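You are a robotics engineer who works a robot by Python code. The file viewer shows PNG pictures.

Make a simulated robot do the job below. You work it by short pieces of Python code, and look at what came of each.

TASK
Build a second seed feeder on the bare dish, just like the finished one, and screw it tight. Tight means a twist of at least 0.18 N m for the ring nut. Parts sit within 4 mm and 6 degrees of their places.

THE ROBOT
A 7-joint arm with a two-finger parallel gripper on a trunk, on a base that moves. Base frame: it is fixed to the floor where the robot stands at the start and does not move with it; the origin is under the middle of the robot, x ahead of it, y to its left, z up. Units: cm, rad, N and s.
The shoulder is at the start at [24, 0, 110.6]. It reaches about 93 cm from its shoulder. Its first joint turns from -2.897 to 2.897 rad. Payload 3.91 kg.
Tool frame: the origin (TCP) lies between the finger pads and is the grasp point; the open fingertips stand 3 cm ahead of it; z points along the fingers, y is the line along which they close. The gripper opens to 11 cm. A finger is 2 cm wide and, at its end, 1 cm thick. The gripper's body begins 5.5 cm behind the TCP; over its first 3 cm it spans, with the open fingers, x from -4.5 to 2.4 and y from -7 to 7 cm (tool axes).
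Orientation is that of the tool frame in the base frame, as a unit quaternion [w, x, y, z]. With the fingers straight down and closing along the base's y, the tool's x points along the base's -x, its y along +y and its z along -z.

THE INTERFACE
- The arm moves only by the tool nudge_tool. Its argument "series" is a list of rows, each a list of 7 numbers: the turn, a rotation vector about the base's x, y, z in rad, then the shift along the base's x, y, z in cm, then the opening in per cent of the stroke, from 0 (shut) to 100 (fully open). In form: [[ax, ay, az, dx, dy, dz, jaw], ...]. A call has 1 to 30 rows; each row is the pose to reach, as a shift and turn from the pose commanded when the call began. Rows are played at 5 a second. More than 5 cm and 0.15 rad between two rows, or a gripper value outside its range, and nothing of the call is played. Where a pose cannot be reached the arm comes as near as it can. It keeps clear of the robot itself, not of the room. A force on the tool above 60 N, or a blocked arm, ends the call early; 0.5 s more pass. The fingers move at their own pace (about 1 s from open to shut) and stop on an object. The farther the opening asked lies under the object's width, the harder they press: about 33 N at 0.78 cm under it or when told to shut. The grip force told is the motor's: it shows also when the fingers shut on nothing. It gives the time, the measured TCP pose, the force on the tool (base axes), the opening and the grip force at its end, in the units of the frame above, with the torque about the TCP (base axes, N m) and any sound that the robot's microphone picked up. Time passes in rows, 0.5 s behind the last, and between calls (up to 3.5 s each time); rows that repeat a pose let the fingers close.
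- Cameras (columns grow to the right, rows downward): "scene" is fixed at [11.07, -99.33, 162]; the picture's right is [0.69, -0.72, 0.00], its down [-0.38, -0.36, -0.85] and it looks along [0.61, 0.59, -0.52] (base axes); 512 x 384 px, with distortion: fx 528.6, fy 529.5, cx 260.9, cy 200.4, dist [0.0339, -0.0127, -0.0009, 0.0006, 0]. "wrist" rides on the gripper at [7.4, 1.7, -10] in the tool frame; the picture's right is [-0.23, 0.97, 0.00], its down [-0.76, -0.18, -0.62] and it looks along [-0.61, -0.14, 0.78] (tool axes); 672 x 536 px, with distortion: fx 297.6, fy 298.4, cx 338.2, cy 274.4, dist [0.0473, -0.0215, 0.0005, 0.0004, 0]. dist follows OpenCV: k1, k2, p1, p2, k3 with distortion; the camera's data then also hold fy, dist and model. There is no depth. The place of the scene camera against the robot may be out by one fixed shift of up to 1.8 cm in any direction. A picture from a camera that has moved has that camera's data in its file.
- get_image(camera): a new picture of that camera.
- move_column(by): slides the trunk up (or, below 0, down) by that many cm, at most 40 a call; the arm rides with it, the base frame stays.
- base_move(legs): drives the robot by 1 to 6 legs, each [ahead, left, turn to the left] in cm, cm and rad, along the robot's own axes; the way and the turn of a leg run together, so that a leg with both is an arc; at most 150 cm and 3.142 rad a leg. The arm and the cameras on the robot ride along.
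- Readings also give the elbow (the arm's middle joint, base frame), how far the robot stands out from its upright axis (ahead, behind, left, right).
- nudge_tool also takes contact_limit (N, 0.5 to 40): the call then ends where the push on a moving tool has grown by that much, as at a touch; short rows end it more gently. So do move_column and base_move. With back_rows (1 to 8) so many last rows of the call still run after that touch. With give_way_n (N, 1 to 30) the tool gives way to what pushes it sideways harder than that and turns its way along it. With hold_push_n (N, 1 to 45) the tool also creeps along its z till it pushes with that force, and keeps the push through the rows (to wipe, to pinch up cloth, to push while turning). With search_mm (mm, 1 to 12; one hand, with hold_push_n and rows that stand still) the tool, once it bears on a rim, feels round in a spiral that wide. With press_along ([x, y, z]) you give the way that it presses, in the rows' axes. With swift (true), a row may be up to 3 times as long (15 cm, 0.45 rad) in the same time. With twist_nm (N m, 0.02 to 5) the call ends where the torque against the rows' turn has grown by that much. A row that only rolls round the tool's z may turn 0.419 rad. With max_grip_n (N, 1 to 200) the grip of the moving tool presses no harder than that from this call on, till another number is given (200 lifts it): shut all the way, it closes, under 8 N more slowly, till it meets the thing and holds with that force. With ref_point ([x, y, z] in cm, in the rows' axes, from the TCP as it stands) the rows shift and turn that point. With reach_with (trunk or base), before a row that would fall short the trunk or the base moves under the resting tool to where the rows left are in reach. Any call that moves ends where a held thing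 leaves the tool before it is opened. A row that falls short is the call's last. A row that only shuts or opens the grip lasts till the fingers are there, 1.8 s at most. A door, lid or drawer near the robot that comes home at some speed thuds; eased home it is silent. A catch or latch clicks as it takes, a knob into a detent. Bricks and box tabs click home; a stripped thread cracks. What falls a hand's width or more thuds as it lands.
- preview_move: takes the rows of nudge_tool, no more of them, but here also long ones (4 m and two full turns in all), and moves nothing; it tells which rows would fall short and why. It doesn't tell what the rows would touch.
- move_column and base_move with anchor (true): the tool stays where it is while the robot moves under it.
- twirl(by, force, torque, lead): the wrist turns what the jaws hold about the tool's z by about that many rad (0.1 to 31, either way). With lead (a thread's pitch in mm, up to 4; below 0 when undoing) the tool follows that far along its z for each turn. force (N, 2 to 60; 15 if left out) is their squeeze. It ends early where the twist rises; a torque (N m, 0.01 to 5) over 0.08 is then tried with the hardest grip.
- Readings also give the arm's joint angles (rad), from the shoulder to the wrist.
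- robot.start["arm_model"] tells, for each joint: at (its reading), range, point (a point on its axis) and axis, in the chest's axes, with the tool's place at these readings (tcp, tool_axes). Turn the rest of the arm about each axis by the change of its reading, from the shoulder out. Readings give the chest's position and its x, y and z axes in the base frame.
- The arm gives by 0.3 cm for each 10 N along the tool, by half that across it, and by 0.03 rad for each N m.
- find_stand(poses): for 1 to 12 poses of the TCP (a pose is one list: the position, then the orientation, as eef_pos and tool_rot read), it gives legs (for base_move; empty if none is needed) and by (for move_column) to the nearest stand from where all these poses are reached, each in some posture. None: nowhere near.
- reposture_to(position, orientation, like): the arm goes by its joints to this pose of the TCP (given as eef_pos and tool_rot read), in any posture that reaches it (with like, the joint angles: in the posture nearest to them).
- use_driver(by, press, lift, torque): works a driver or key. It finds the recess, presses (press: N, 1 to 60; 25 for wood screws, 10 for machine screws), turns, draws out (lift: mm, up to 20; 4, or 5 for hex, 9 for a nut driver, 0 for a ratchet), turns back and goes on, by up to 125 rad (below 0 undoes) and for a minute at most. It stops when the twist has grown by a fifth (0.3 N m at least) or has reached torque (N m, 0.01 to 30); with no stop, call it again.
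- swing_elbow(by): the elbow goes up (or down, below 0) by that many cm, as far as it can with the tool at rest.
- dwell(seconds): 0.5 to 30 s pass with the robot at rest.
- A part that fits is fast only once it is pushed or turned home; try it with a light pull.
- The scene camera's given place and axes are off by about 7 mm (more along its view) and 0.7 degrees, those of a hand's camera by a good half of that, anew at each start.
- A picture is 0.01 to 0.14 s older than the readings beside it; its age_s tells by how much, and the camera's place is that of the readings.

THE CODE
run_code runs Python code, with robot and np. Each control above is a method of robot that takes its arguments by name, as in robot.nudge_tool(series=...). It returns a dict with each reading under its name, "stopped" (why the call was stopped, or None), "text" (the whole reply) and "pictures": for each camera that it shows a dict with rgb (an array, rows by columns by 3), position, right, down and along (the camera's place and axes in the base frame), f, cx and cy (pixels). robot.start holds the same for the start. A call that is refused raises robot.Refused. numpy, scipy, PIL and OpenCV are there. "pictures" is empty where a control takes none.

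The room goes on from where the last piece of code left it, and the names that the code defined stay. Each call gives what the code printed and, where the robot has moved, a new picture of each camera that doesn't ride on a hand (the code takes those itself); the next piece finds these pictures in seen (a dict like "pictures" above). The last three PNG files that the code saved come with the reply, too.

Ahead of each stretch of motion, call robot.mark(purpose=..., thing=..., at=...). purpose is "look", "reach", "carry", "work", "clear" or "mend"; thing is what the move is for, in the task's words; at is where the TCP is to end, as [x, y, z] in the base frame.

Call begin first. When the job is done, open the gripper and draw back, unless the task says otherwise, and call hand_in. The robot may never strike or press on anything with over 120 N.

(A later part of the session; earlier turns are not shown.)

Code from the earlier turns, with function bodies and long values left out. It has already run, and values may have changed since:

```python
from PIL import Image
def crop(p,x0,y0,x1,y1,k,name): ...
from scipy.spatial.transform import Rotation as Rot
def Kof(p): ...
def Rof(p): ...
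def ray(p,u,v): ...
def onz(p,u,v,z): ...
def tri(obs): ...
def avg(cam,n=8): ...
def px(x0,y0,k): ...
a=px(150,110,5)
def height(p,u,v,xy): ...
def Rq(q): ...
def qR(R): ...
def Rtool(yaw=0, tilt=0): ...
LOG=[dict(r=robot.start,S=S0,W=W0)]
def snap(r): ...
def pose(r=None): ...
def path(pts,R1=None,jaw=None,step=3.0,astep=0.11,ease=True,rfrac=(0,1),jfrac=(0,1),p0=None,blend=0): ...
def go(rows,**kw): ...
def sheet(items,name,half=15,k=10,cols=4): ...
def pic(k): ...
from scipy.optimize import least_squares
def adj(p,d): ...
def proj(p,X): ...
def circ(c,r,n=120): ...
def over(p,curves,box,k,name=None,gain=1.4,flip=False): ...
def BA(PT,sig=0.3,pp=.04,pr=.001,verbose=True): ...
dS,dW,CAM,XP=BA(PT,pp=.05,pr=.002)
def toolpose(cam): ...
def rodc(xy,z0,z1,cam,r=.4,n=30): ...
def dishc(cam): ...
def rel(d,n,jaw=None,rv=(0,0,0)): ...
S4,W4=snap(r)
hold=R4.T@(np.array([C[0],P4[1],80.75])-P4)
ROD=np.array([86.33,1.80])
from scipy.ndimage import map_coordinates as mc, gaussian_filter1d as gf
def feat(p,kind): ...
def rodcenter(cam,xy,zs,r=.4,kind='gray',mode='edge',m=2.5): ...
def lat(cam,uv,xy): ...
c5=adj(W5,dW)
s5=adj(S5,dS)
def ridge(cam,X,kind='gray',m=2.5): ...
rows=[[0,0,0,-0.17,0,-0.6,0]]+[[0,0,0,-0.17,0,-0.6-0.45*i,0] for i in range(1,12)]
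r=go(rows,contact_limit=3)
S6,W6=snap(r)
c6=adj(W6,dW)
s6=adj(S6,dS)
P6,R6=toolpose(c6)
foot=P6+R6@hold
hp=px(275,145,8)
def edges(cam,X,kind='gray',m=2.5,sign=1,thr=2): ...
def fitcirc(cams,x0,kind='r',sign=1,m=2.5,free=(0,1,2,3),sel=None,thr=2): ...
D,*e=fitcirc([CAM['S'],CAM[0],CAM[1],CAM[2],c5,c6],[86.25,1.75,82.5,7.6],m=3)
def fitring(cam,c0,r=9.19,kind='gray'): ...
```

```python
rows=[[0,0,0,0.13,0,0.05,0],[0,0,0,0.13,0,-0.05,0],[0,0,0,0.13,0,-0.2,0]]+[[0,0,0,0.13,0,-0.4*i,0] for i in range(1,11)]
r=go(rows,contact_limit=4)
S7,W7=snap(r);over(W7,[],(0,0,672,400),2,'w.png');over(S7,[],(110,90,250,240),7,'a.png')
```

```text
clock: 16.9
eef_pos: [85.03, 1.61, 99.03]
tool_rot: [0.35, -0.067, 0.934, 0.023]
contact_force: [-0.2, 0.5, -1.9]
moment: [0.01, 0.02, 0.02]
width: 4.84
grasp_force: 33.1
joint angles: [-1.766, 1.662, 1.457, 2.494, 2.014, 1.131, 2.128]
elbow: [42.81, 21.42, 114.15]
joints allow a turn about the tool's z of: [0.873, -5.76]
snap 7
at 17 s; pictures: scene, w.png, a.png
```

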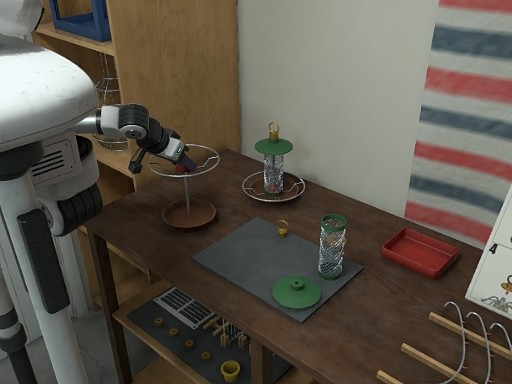

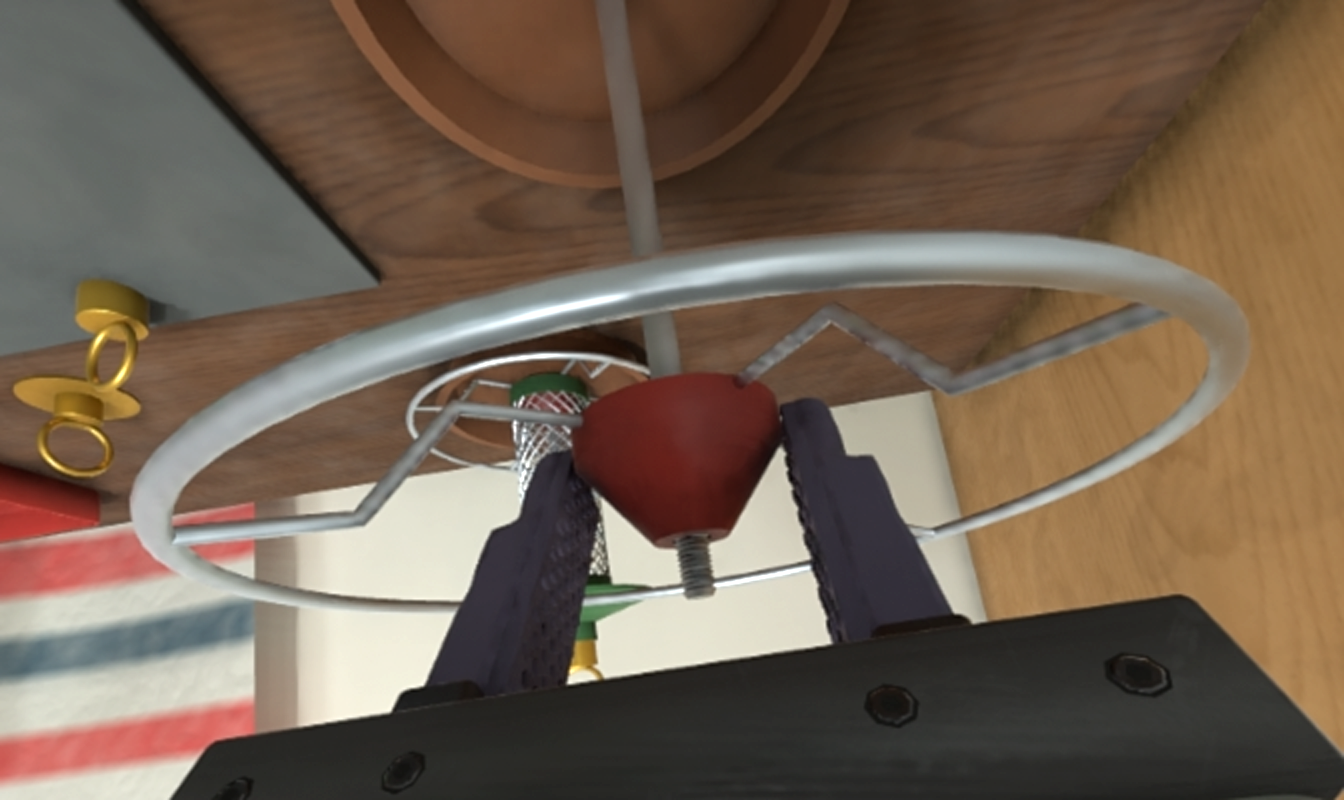

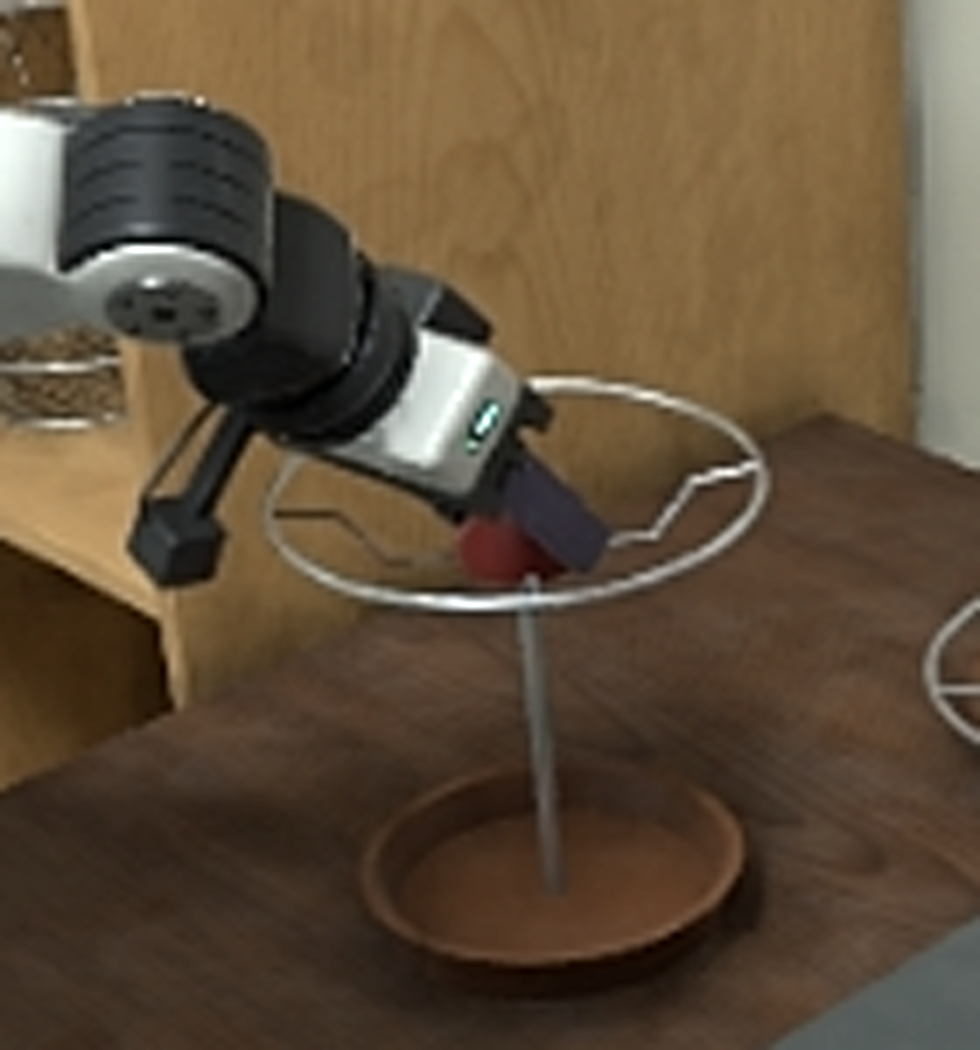

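```python
rows=[[0,0,0,0,0,-z,0] for z in [*np.arange(1,14.1,1),14.4,14.7,14.9,15.1,15.3,15.5,15.7,15.9]]
r=go([[float(x) for x in q] for q in rows],contact_limit=5)
S8,W8=snap(r);over(W8,[],(0,0,672,400),2,'w.png');over(S8,[],(110,120,250,250),7,'a.png')
```

```text
clock: 22.7
eef_pos: [85.01, 1.67, 86.98]
tool_rot: [0.35, -0.068, 0.934, 0.024]
contact_force: [0.0, -0.3, -1.1]
moment: [-0.01, 0.01, -0.03]
width: 4.84
grasp_force: 32.5
joint angles: [-1.758, 1.478, 1.829, 2.468, 2.443, 1.065, 2.073]
elbow: [42.8, 21.32, 106.53]
joints allow a turn about the tool's z of: [1.396, -6.283]
stopped in row 13: the force on the tool changed by as much as was asked; the commanded pose now lies on the row's line, as far along as the tool got
snap 8
at 23 s; pictures: scene, w.png, a.png
```

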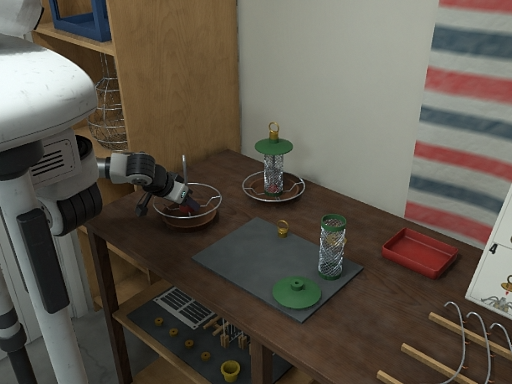

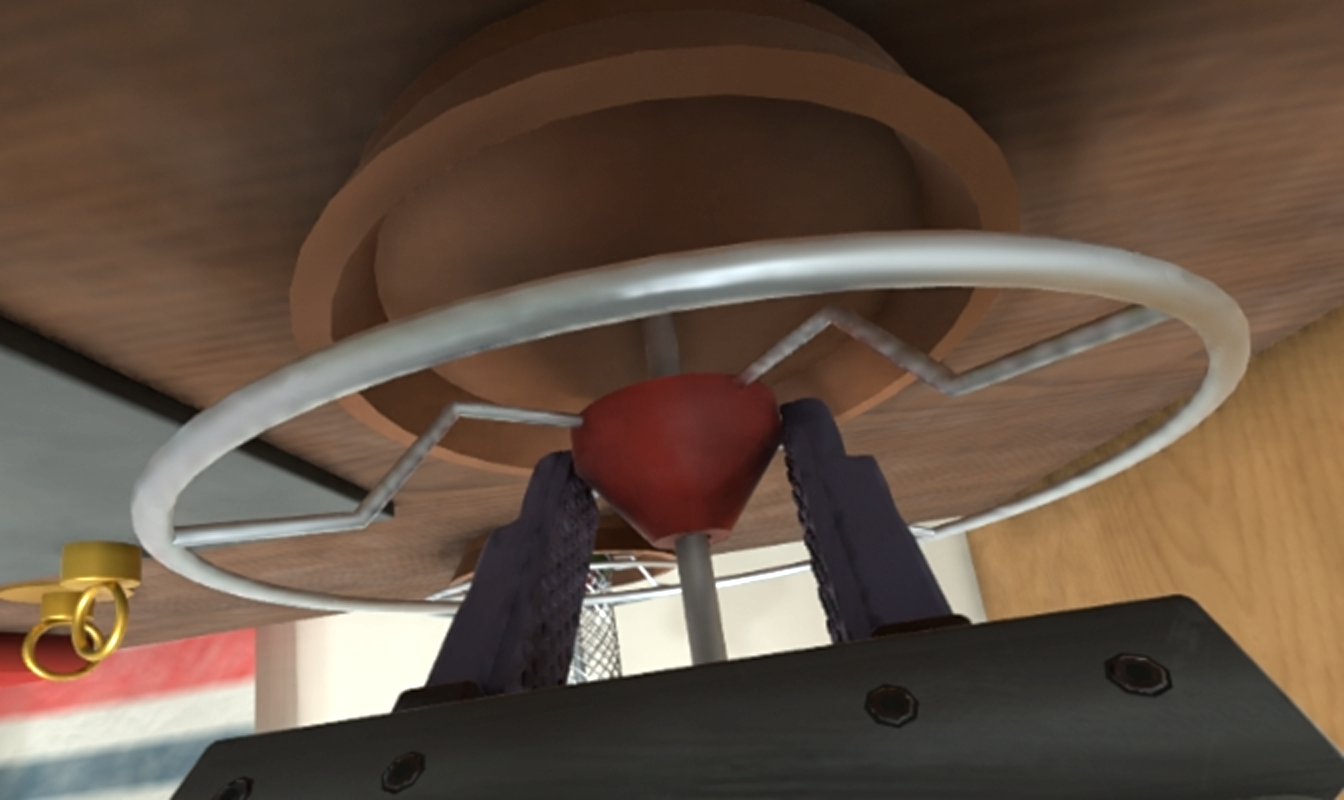

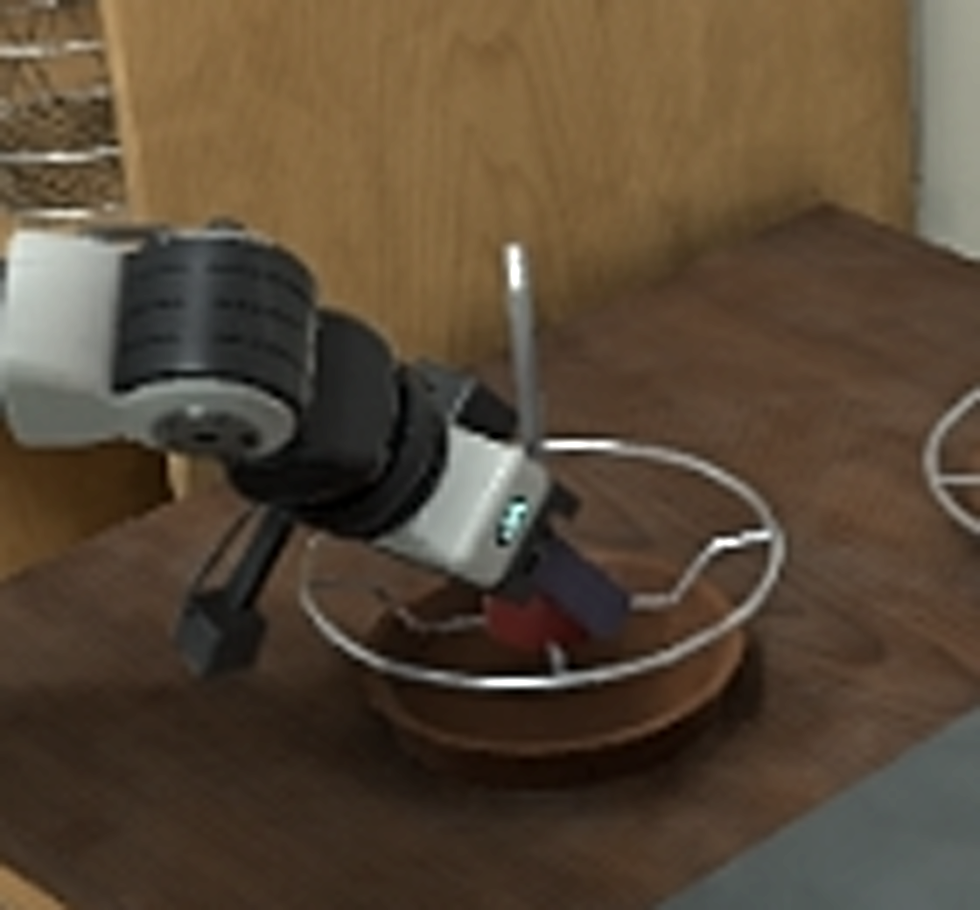

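```python
rows=[[0,0,0,0,-0.02,-z,0] for z in [.5,1,1.5,2,2.4,2.7,2.9,3.1,3.3,3.5,3.7,3.9]]
r=go(rows,contact_limit=6)
S9,W9=snap(r);over(W9,[],(0,0,672,400),2,'w.png');over(S9,[],(110,110,320,250),6,'a.png')
```

```text
clock: 25.3
eef_pos: [84.98, 1.68, 83.93]
tool_rot: [0.352, -0.066, 0.933, 0.024]
contact_force: [1.3, 0.2, 0.3]
moment: [0.01, -0.02, -0.01]
width: 4.84
grasp_force: 32.1
joint angles: [-1.756, 1.433, 1.915, 2.44, 2.548, 1.042, 2.063]
elbow: [42.94, 20.84, 104.56]
joints allow a turn about the tool's z of: [1.571, -6.283]
stopped in row 10: the force on the tool changed by as much as was asked; the commanded pose now lies on the row's line, as far along as the tool got
snap 9
at 25 s; pictures: scene, w.png, a.png
```

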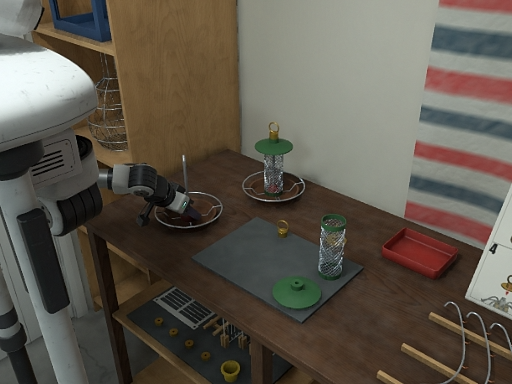

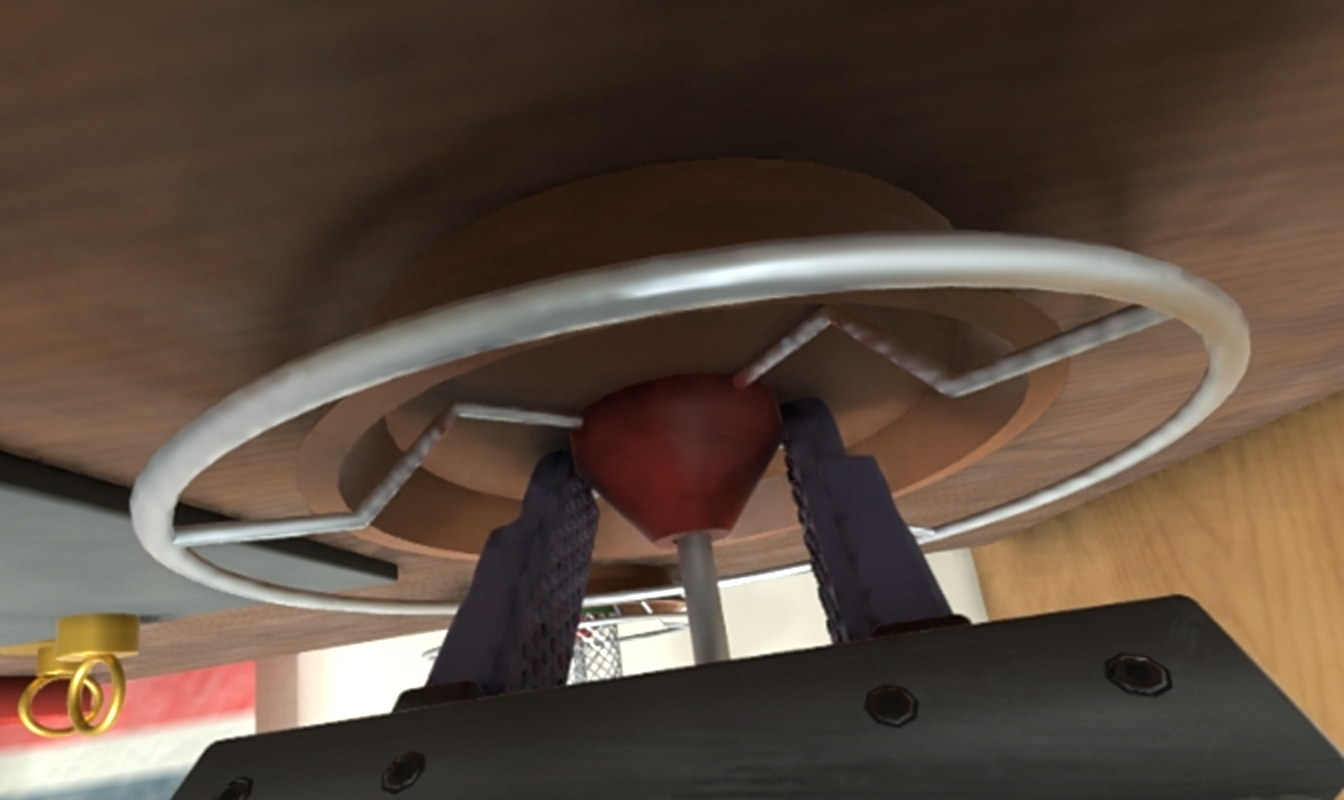

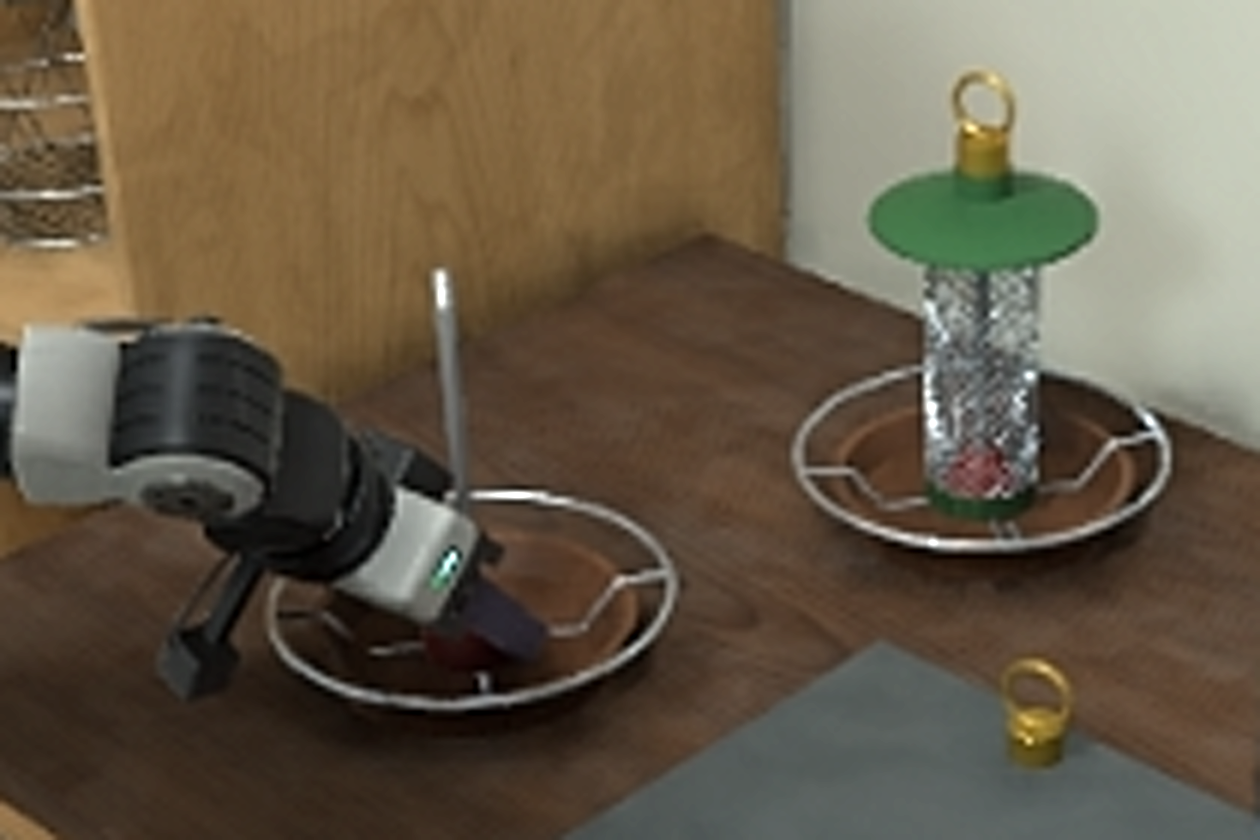

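```python
tb=onz(CAM['S'],*a(901,818),80.7);print(tb,height(CAM['S'],*a(918,553),tb[:2]))
TB=fitcirc([CAM['S'],CAM[1],CAM[2],CAM[3]],[*tb,2.9],kind='g',sign=-1,m=4,sel=(-1,-.1));print('tube bottom',TB)
TT=fitcirc([CAM['S'],CAM[1],CAM[2]],[*TB[0][:2],95.8,2.9],kind='g-r',m=4,sel=(0.0,1));print('tube top',TT)
LR=fitcirc([CAM['S'],CAM[1],CAM[2]],[*XP['lid'][:2],81.5,5.5],kind='g-r',m=4,sel=(-.1,1));print('lid rim',LR)
Lc=XP['lid']
def cvs(cam): return [circ(TB[0][:3],TB[0][3],50),circ(TT[0][:3],TT[0][3],50),circ(TT[0][:3],2.6,50),circ(LR[0][:3],LR[0][3],70),circ(Lc,1.3,30),circ(Lc-[0,0,1.1],1.3,30)]
over(CAM[2],cvs(0),(25,100,215,360),4,'a.png')
over(CAM['S'],cvs(0),(265,205,355,315),10,'b.png')
i1=over(CAM[3],cvs(0),(0,155,200,300),5,flip=True);i2=over(adj(W4,dW),cvs(0),(0,215,200,345),5,flip=True)
Image.fromarray(np.vstack([i1,i2])).save('c.png')
```

```text
[ 93.6909 -42.1589  80.7   ] [ 93.6432 -42.091   95.8626]
tube bottom (array([ 93.7913, -41.988 ,  80.7834,   2.7565]), [84, 52, 85, 65], 0.148)
tube top (array([ 93.7636, -41.9747,  95.8149,   2.7792]), [90, 37, 45], 0.1)
lid rim (array([ 82.5291, -41.1574,  81.5929,   5.4699]), [96, 95, 96], 0.149)
at 25 s; pictures: a.png, b.png, c.png
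```

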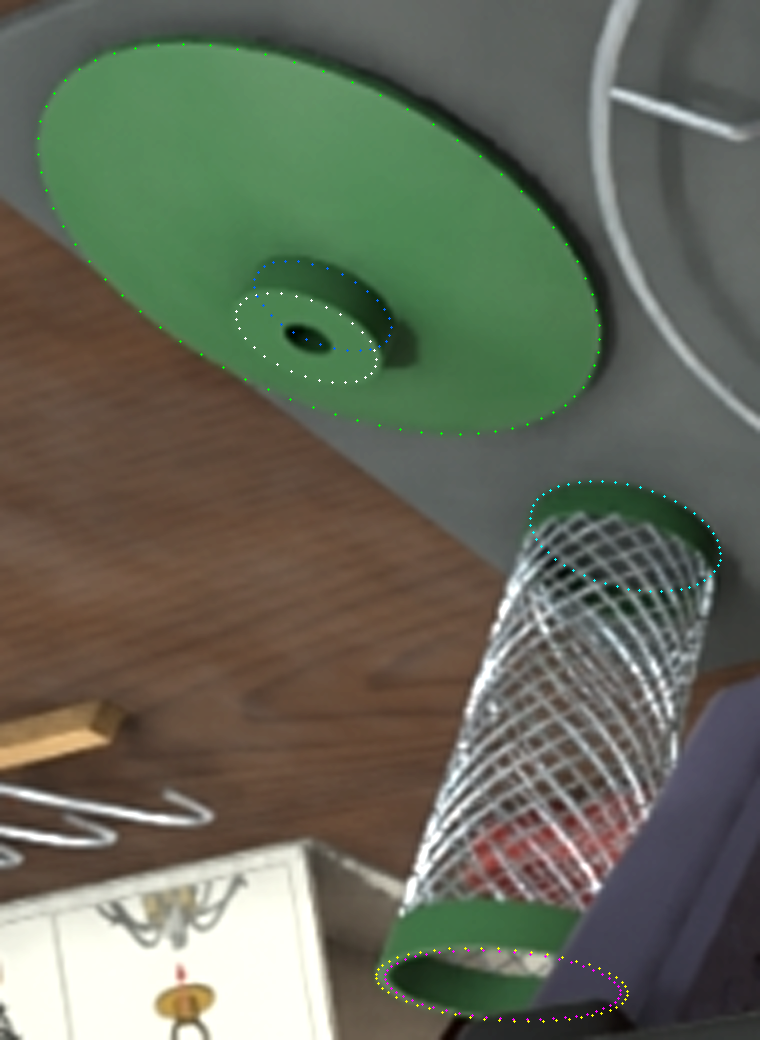

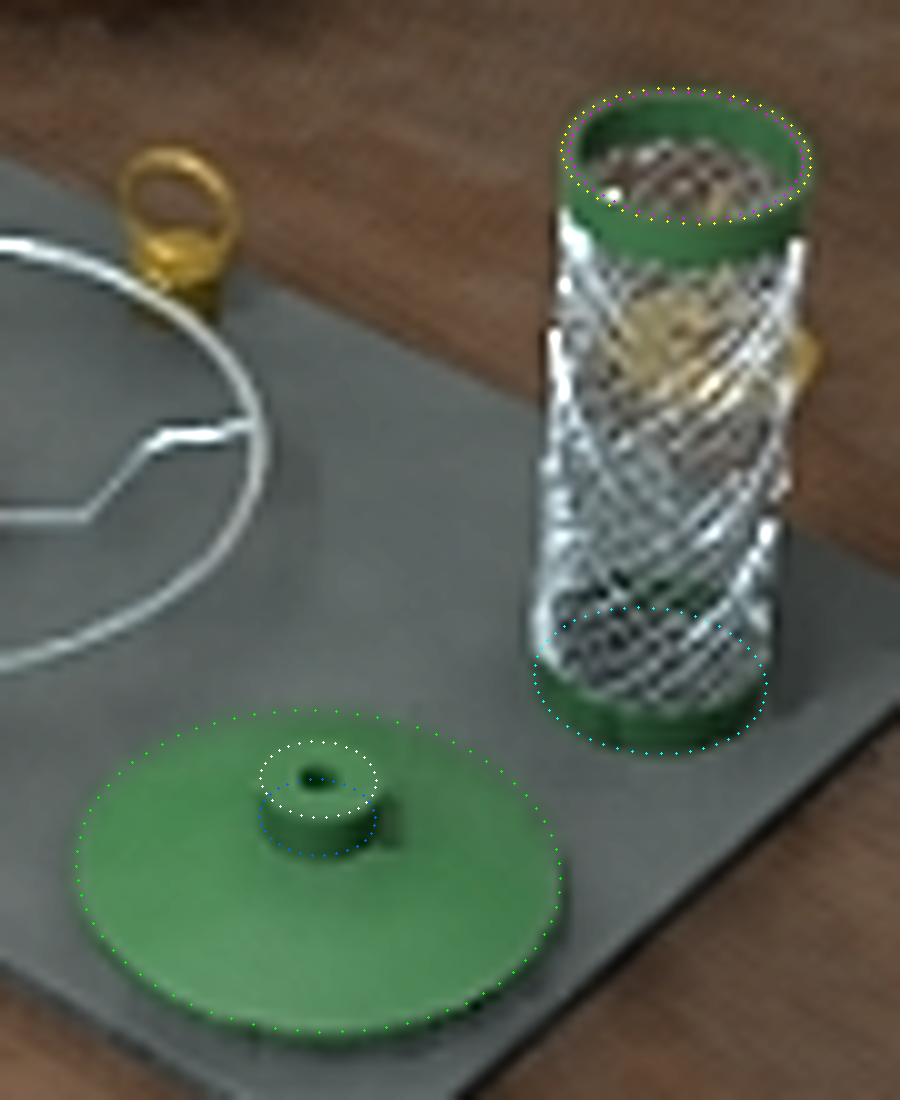

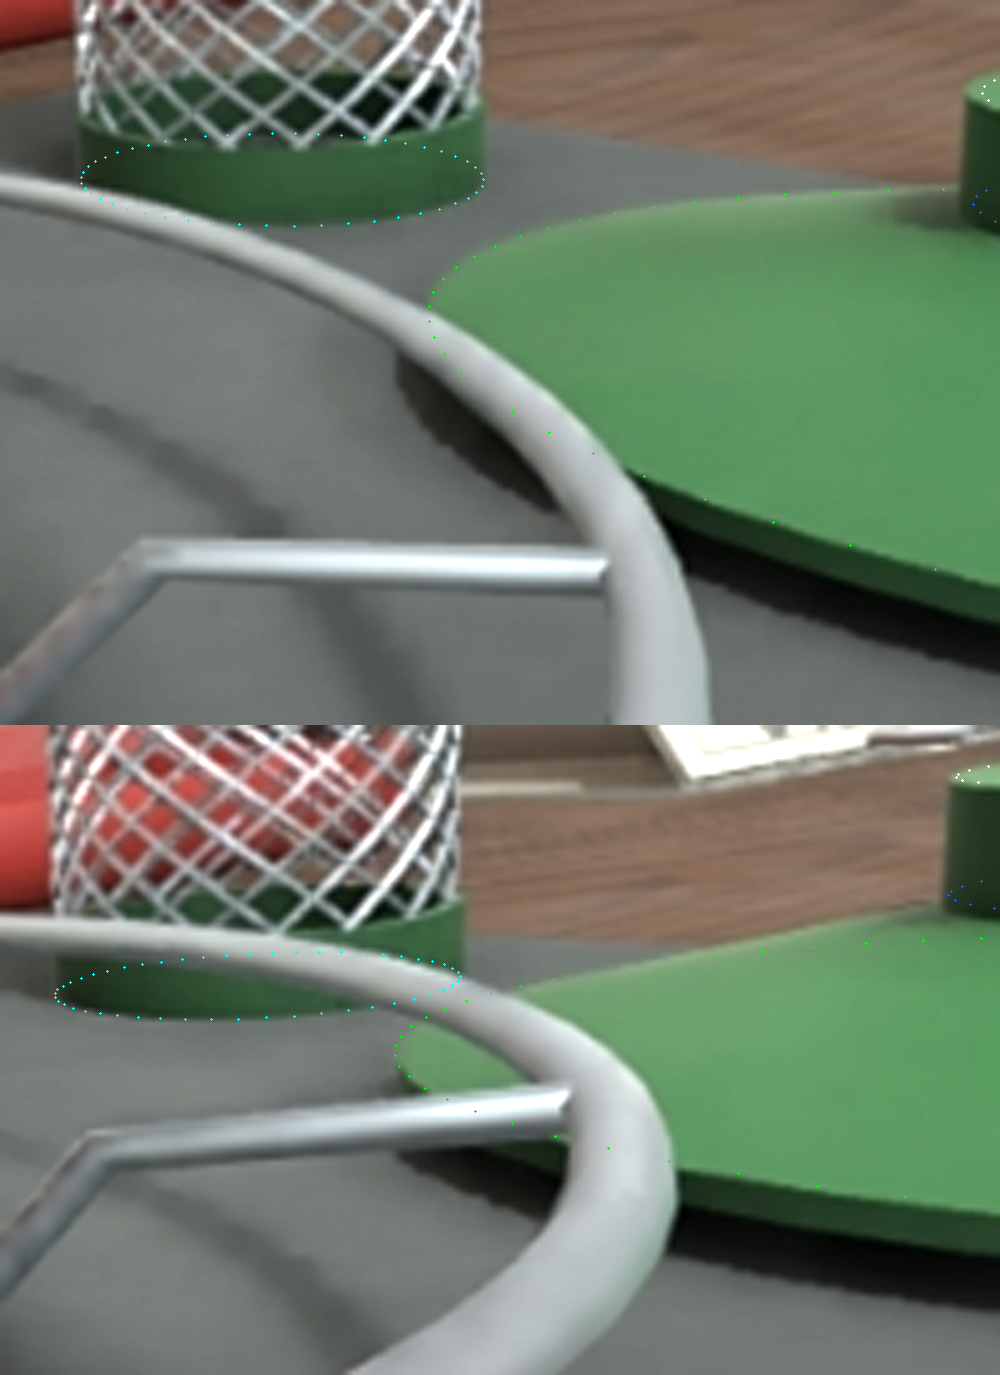

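```python
TUBE=np.array([93.78,-41.98]);P0=pose()[0]
def thin(rows,k=2): return rows[k-1::k]+[rows[-1]]
for yaw,tilt in[(-15,0),(-15,12)]:
    Rt=Rtool(yaw,tilt)
    rows=path([P0+[-2,-.3,4],P0+[-1.5,-.2,22.5],[*TUBE,105],[*TUBE,100.5]],Rt,75,blend=[2,3,4],rfrac=(.3,.85),jfrac=(.4,.8),step=4.2)
    l=rows[-1];ex=[l[:3]+[float(x) for x in np.array(p)-P0]+[75] for p in([*TUBE,95.8],[*TUBE,110],[88,-10,117],[*ROD,117],[*ROD,96])]
    print(len(rows),robot.preview_move(series=thin(rows)+ex)['text'])
print(np.array(rows)[:12])
```

```text
22 every row is in reach
22 every row is in reach
[[  0.       0.      -0.      -0.6753  -0.1013   1.3506   0.    ]
 [  0.       0.      -0.      -1.5026  -0.2252   3.1469   0.    ]
 [  0.       0.      -0.      -1.9428  -0.2893   5.5012   0.    ]
 [  0.       0.      -0.      -1.8843  -0.2769   8.2818   0.    ]
 [  0.       0.      -0.      -1.8002  -0.26    11.391    0.    ]
 [  0.       0.      -0.      -1.7086  -0.2417  14.7819   0.    ]
 [  0.       0.      -0.      -1.6106  -0.2221  18.4076   0.    ]
 [  0.0015   0.0241  -0.0185  -1.2863  -1.1674  21.9173   0.    ]
 [  0.0049   0.0774  -0.0593  -0.3816  -4.9189  22.3447   0.    ]
 [  0.0084   0.1319  -0.101    0.5518  -8.8575  22.2151   7.6916]
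 [  0.012    0.187   -0.1433   1.4961 -12.8418  22.084   18.75  ]
 [  0.0155   0.2422  -0.1855   2.4404 -16.8261  21.9529  29.8084]]
at 25 s; pictures: scene
```

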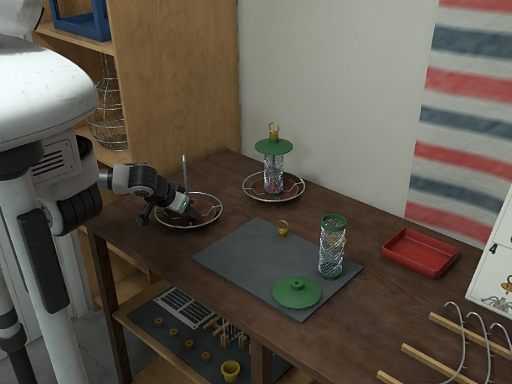

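```python
robot.mark(purpose='clear',thing='perch ring with cone',at=[83.5,1.5,106])
r=go(rel([0,0,0],1,jaw=58))
Rt=Rtool(-15,0);P0=pose()[0]
rows=path([P0+[-1.5,-.2,4],P0+[-1.5,-.2,22.5],[*TUBE,105],[*TUBE,95.8]],Rt,72,blend=[2,3,4],rfrac=(.28,.8),jfrac=(.35,.7),step=4.0)
pv=robot.preview_move(series=rows)['text'];print(len(rows),pv)
if 'fall short' not in pv and r['width']>6:
    robot.mark(purpose='reach',thing='mesh tube',at=[93.78,-41.98,95.8])
    r=go(rows);S10,W10=snap(r);over(W10,[],(0,0,672,400),2,'w.png');over(S10,[],(140,100,380,320),5,'a.png')
```

```text
clock: 26.1
eef_pos: [84.97, 1.68, 83.93]
tool_rot: [0.352, -0.066, 0.933, 0.024]
contact_force: [0.5, 0.2, 0.6]
mean force: [0.1, -0.26, 0.17]
moment: [0.03, 0.03, 0.0]
width: 6.31
grasp_force: 0.0
joint angles: [-1.756, 1.433, 1.915, 2.44, 2.548, 1.042, 2.063]
elbow: [42.94, 20.84, 104.56]
joints allow a turn about the tool's z of: [1.571, -6.283]
25 every row is in reach
clock: 31.6
eef_pos: [93.93, -42.11, 95.82]
tool_rot: [-0.002, 0.13, 0.991, -0.001]
contact_force: [-0.2, -0.2, -0.1]
moment: [-0.02, 0.01, -0.03]
width: 7.93
grasp_force: 0.1
joint angles: [-0.279, 1.758, 1.607, 1.59, 1.381, 1.532, 2.098]
elbow: [80.97, -8.52, 117.31]
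joints allow a turn about the tool's z of: [0.873, -5.236]
snap 10
at 32 s; pictures: scene, w.png, a.png
```

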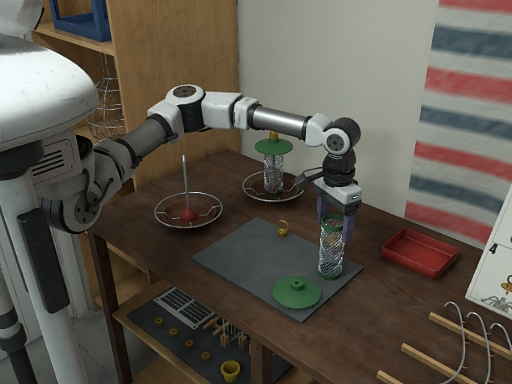

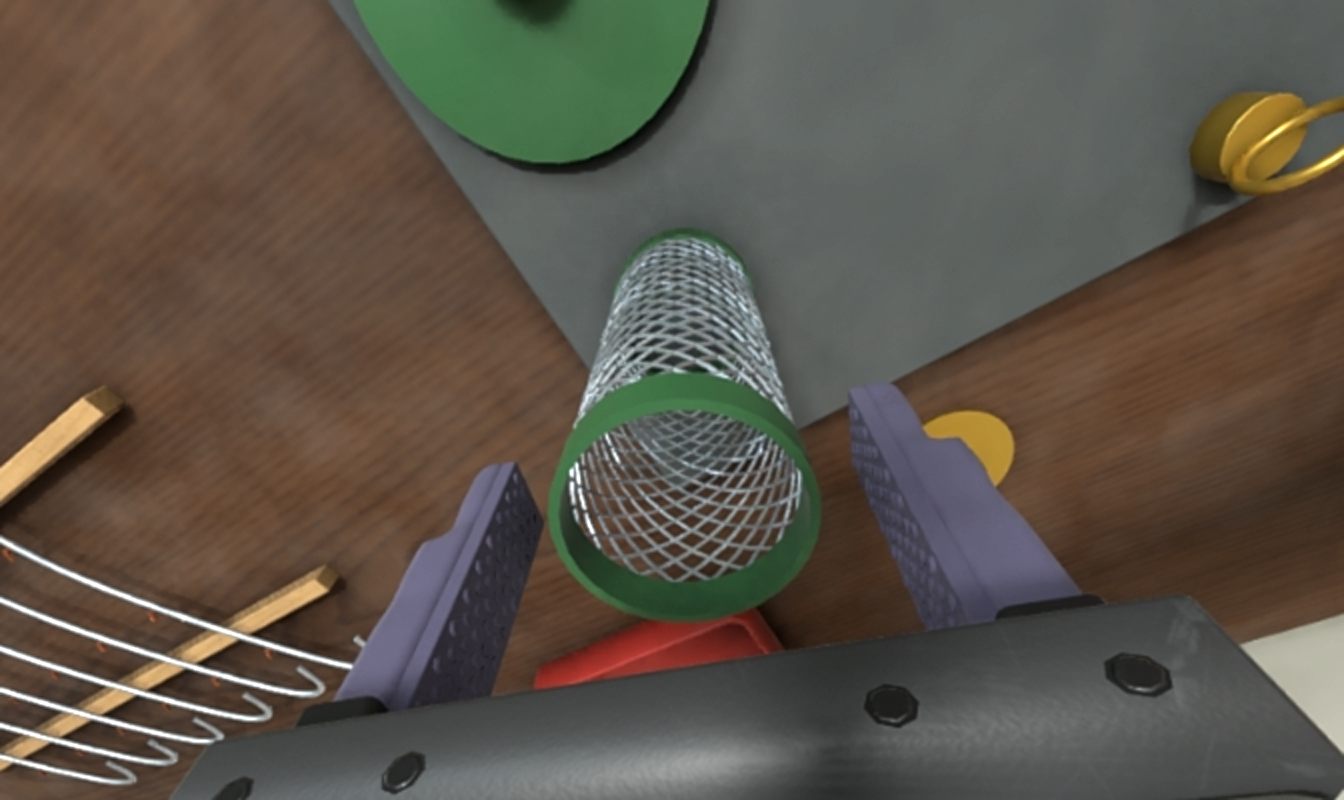

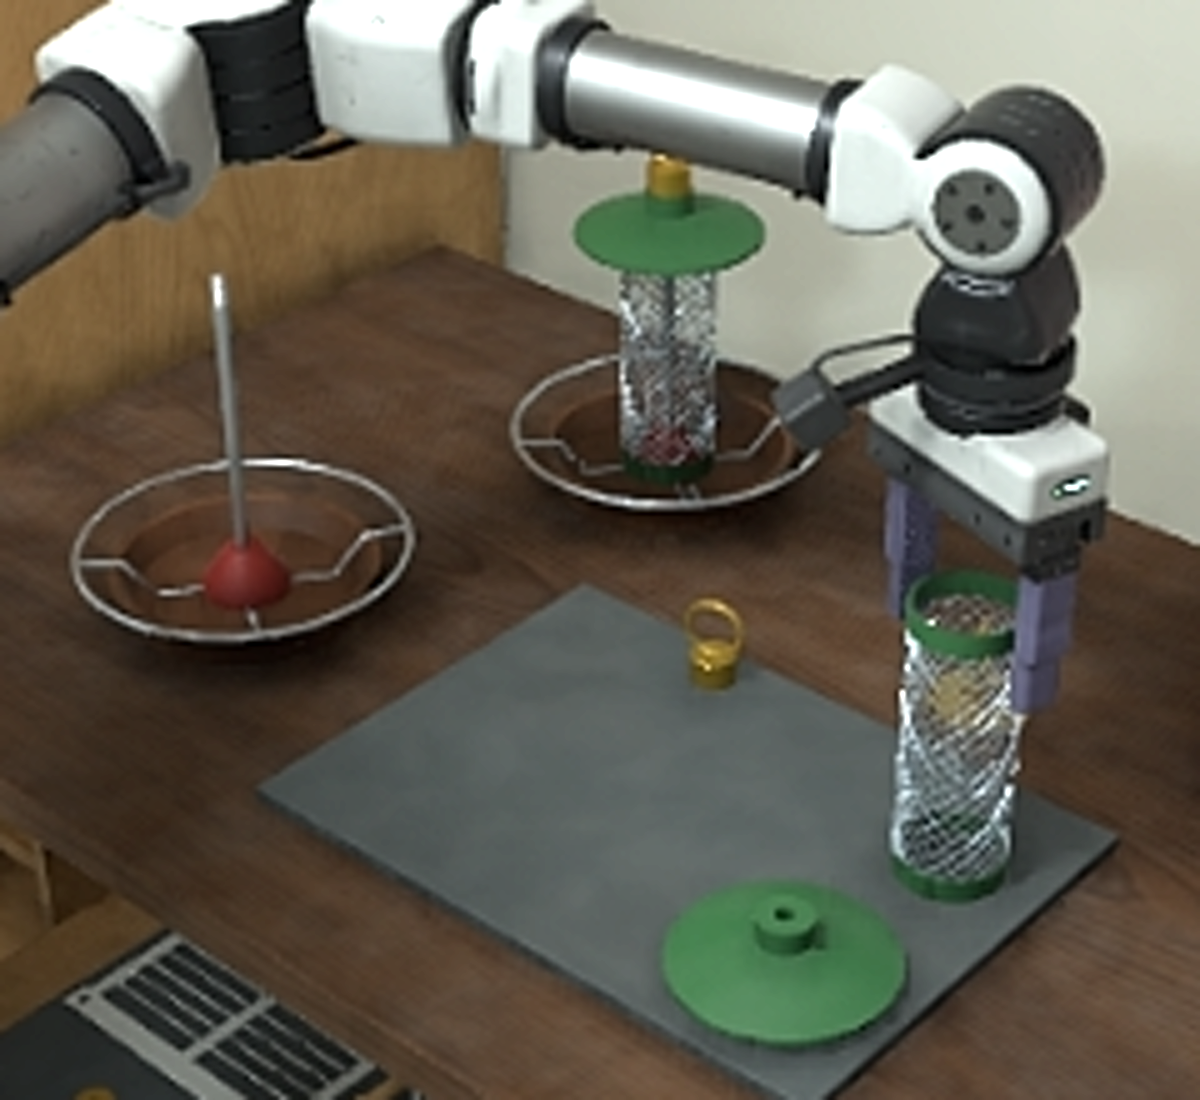

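```python
c10=adj(W10,dW);P10,R10=toolpose(c10)
t10=fitcirc([c10],[*TUBE,95.8,2.8],kind='g-r',m=7,sel=(0.05,1),free=(0,1,2));print(t10,P10,R10.T@(t10[0][:3]-P10))
off=t10[0][:3]-P10
if np.linalg.norm(off[:2])<0.5:
    r=go([[0,0,0,float(off[0]),float(off[1]),0,60],[0,0,0,float(off[0]),float(off[1]),0,0]],max_grip_n=20)
    S11,W11=snap(r);c11=adj(W11,dW);P11,R11=toolpose(c11)
    t11=fitcirc([c11],[*TUBE,95.8,2.8],kind='g-r',m=7,sel=(0.05,1),free=(0,1,2));print(t11,P11,R11.T@(t11[0][:3]-P11))
    b11=fitcirc([c11],[*TUBE,t11[0][2]-15.05,2.8],kind='r',sign=-1,m=4,sel=(-1,-.4),free=(0,1));print(b11,R11.T@(b11[0][:3]-P11))
    over(c11,[circ(t11[0][:3],2.8,60),circ(b11[0][:3],2.8,60)],(240,100,450,330),5,'w.png')
```

```text
(array([ 93.6061, -42.0655,  95.7081,   2.8   ]), [87], 0.051) [ 93.7248 -42.1316  95.8588] [0.131  0.0334 0.1512]
clock: 32.8
eef_pos: [93.61, -42.01, 95.93]
tool_rot: [-0.002, 0.13, 0.991, 0.0]
contact_force: [0.2, 0.1, 0.8]
moment: [0.01, -0.02, 0.01]
width: 5.51
grasp_force: 18.4
joint angles: [-0.283, 1.758, 1.607, 1.597, 1.382, 1.531, 2.093]
elbow: [80.97, -8.52, 117.31]
joints allow a turn about the tool's z of: [0.873, -5.236]
snap 11
(array([ 93.6263, -42.0573,  95.6103,   2.8   ]), [87], 0.114) [ 93.5243 -42.0048  95.7828] [-0.1126 -0.0241  0.1722]
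(array([ 93.6358, -42.0835,  80.5603,   2.8   ]), [67], 0.151) [-0.1764 -0.0152 15.2221]
at 33 s; pictures: scene, w.png
```

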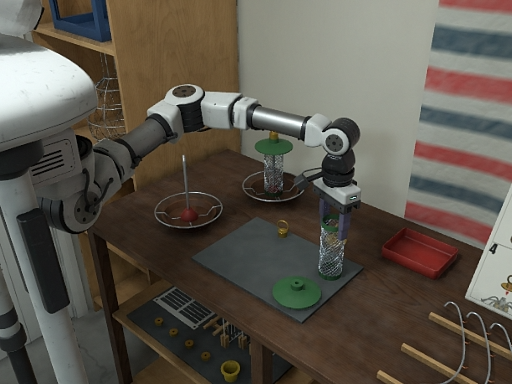

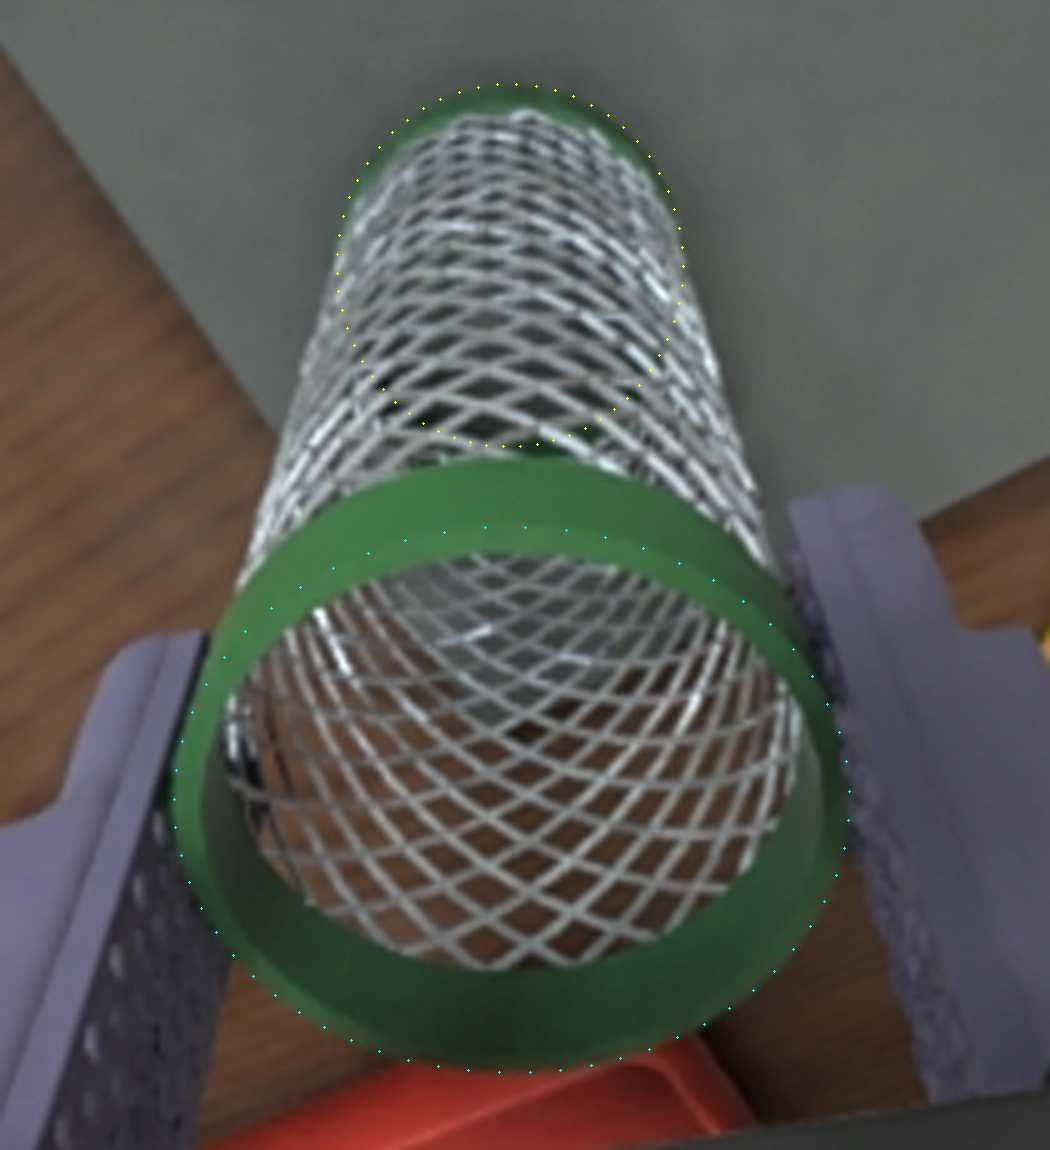

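```python
dd=np.array([toolpose(adj(L['W'],dW))[0]-pose(L['r'])[0] for L in LOG]);print(dd.mean(0),dd.std(0))
OFF=dd.mean(0)
def best(L=None):
    L=L or LOG[-1];Pc,Rc=toolpose(adj(L['W'],dW));Pr,Rr=pose(L['r']);return (Pc+Pr+OFF)/2,Rc
ROD=np.array([86.37,1.73])
tb_t=np.array([-.17,-.02,15.15]);Pb,Rb=best()
xy=ROD-(Rb@tb_t)[:2]
rows=path([Pb+[0,0,9],[89.5,-17,117.3],[*xy,118],[*xy,99.3]],None,blend=[5,8,2.2],p0=Pb,step=3.4)
pv=robot.preview_move(series=rows)['text'];print(len(rows),pv);print((np.array(rows)[:,3:6]+Pb)[12:])
```

```text
[-0.0371 -0.0424 -0.0193] [0.0902 0.0709 0.0836]
28 every row is in reach
[[ 89.9254 -19.6775 115.6216]
 [ 89.3931 -16.475  116.568 ]
 [ 88.8419 -13.2017 117.2139]
 [ 88.2804  -9.9083 117.549 ]
 [ 87.7201  -6.6478 117.6852]
 [ 87.1716  -3.4573 117.8039]
 [ 86.6392  -0.3611 117.9192]
 [ 86.2723   1.7731 116.3126]
 [ 86.2657   1.8116 113.4341]
 [ 86.2657   1.8116 110.7211]
 [ 86.2657   1.8116 108.1995]
 [ 86.2657   1.8116 105.8932]
 [ 86.2657   1.8116 103.8262]
 [ 86.2657   1.8116 102.0223]
 [ 86.2657   1.8116 100.5056]
 [ 86.2657   1.8116  99.3   ]]
at 33 s; pictures: scene
```

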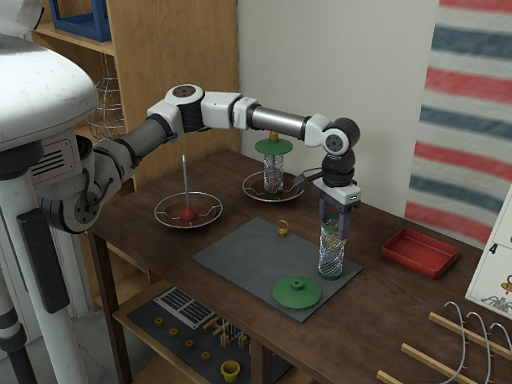

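```python
robot.mark(purpose='carry',thing='mesh tube',at=[float(xy[0]),float(xy[1]),96.4])
rows=path([Pb+[0,0,9],[89.5,-17,117.5],[*xy,117]],None,blend=[5,8],p0=Pb,step=3.6)
r=go(rows)
Wx=avg('wrist',3);dif=np.abs(feat(Wx,'g-r')[110:140,300:380]-feat(W11,'g-r')[110:140,300:380]).mean()
cx_=adj(Wx,dW);Px,Rx=toolpose(cx_)
bx=fitcirc([cx_],[*(Px+Rx@tb_t),2.8],kind='g-r',m=6,sel=(-1,-.4),free=(0,1));print(bx,Rx.T@(bx[0][:3]-Px))
if not r['stopped'] and np.linalg.norm(bx[0][:2]-ROD)<0.7 and bx[1][0]>30:
    r=go(path([pose()[0]+[0,0,-17.5]],step=3.0))
S12,W12=snap(r);over(W12,[],(0,0,672,400),2,'w.png');over(S12,[],(130,100,320,250),6,'a.png')
```

```text
clock: 37.2
eef_pos: [86.4, 2.01, 117.02]
tool_rot: [-0.002, 0.13, 0.992, -0.001]
contact_force: [0.4, -0.3, -1.2]
moment: [-0.01, 0.01, -0.01]
width: 5.5
grasp_force: 18.6
joint angles: [-1.326, 1.871, 1.096, 1.759, 1.155, 1.957, 2.812]
elbow: [57.6, 17.44, 122.78]
joints allow a turn about the tool's z of: [0.175, -0.873]
(array([ 86.3878,   1.8466, 102.0324,   2.8   ]), [67], 0.097) [-0.1635 -0.0316 15.1501]
clock: 39.2
eef_pos: [86.6, 2.06, 99.42]
tool_rot: [-0.002, 0.13, 0.991, -0.001]
contact_force: [0.6, -0.3, -0.8]
moment: [0.04, 0.03, 0.01]
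width: 5.49
grasp_force: 18.1
joint angles: [-1.401, 1.696, 1.405, 2.002, 1.384, 1.67, 2.782]
elbow: [55.41, 19.82, 115.68]
joints allow a turn about the tool's z of: [0.175, -3.142]
snap 12
at 39 s; pictures: scene, w.png, a.png
```

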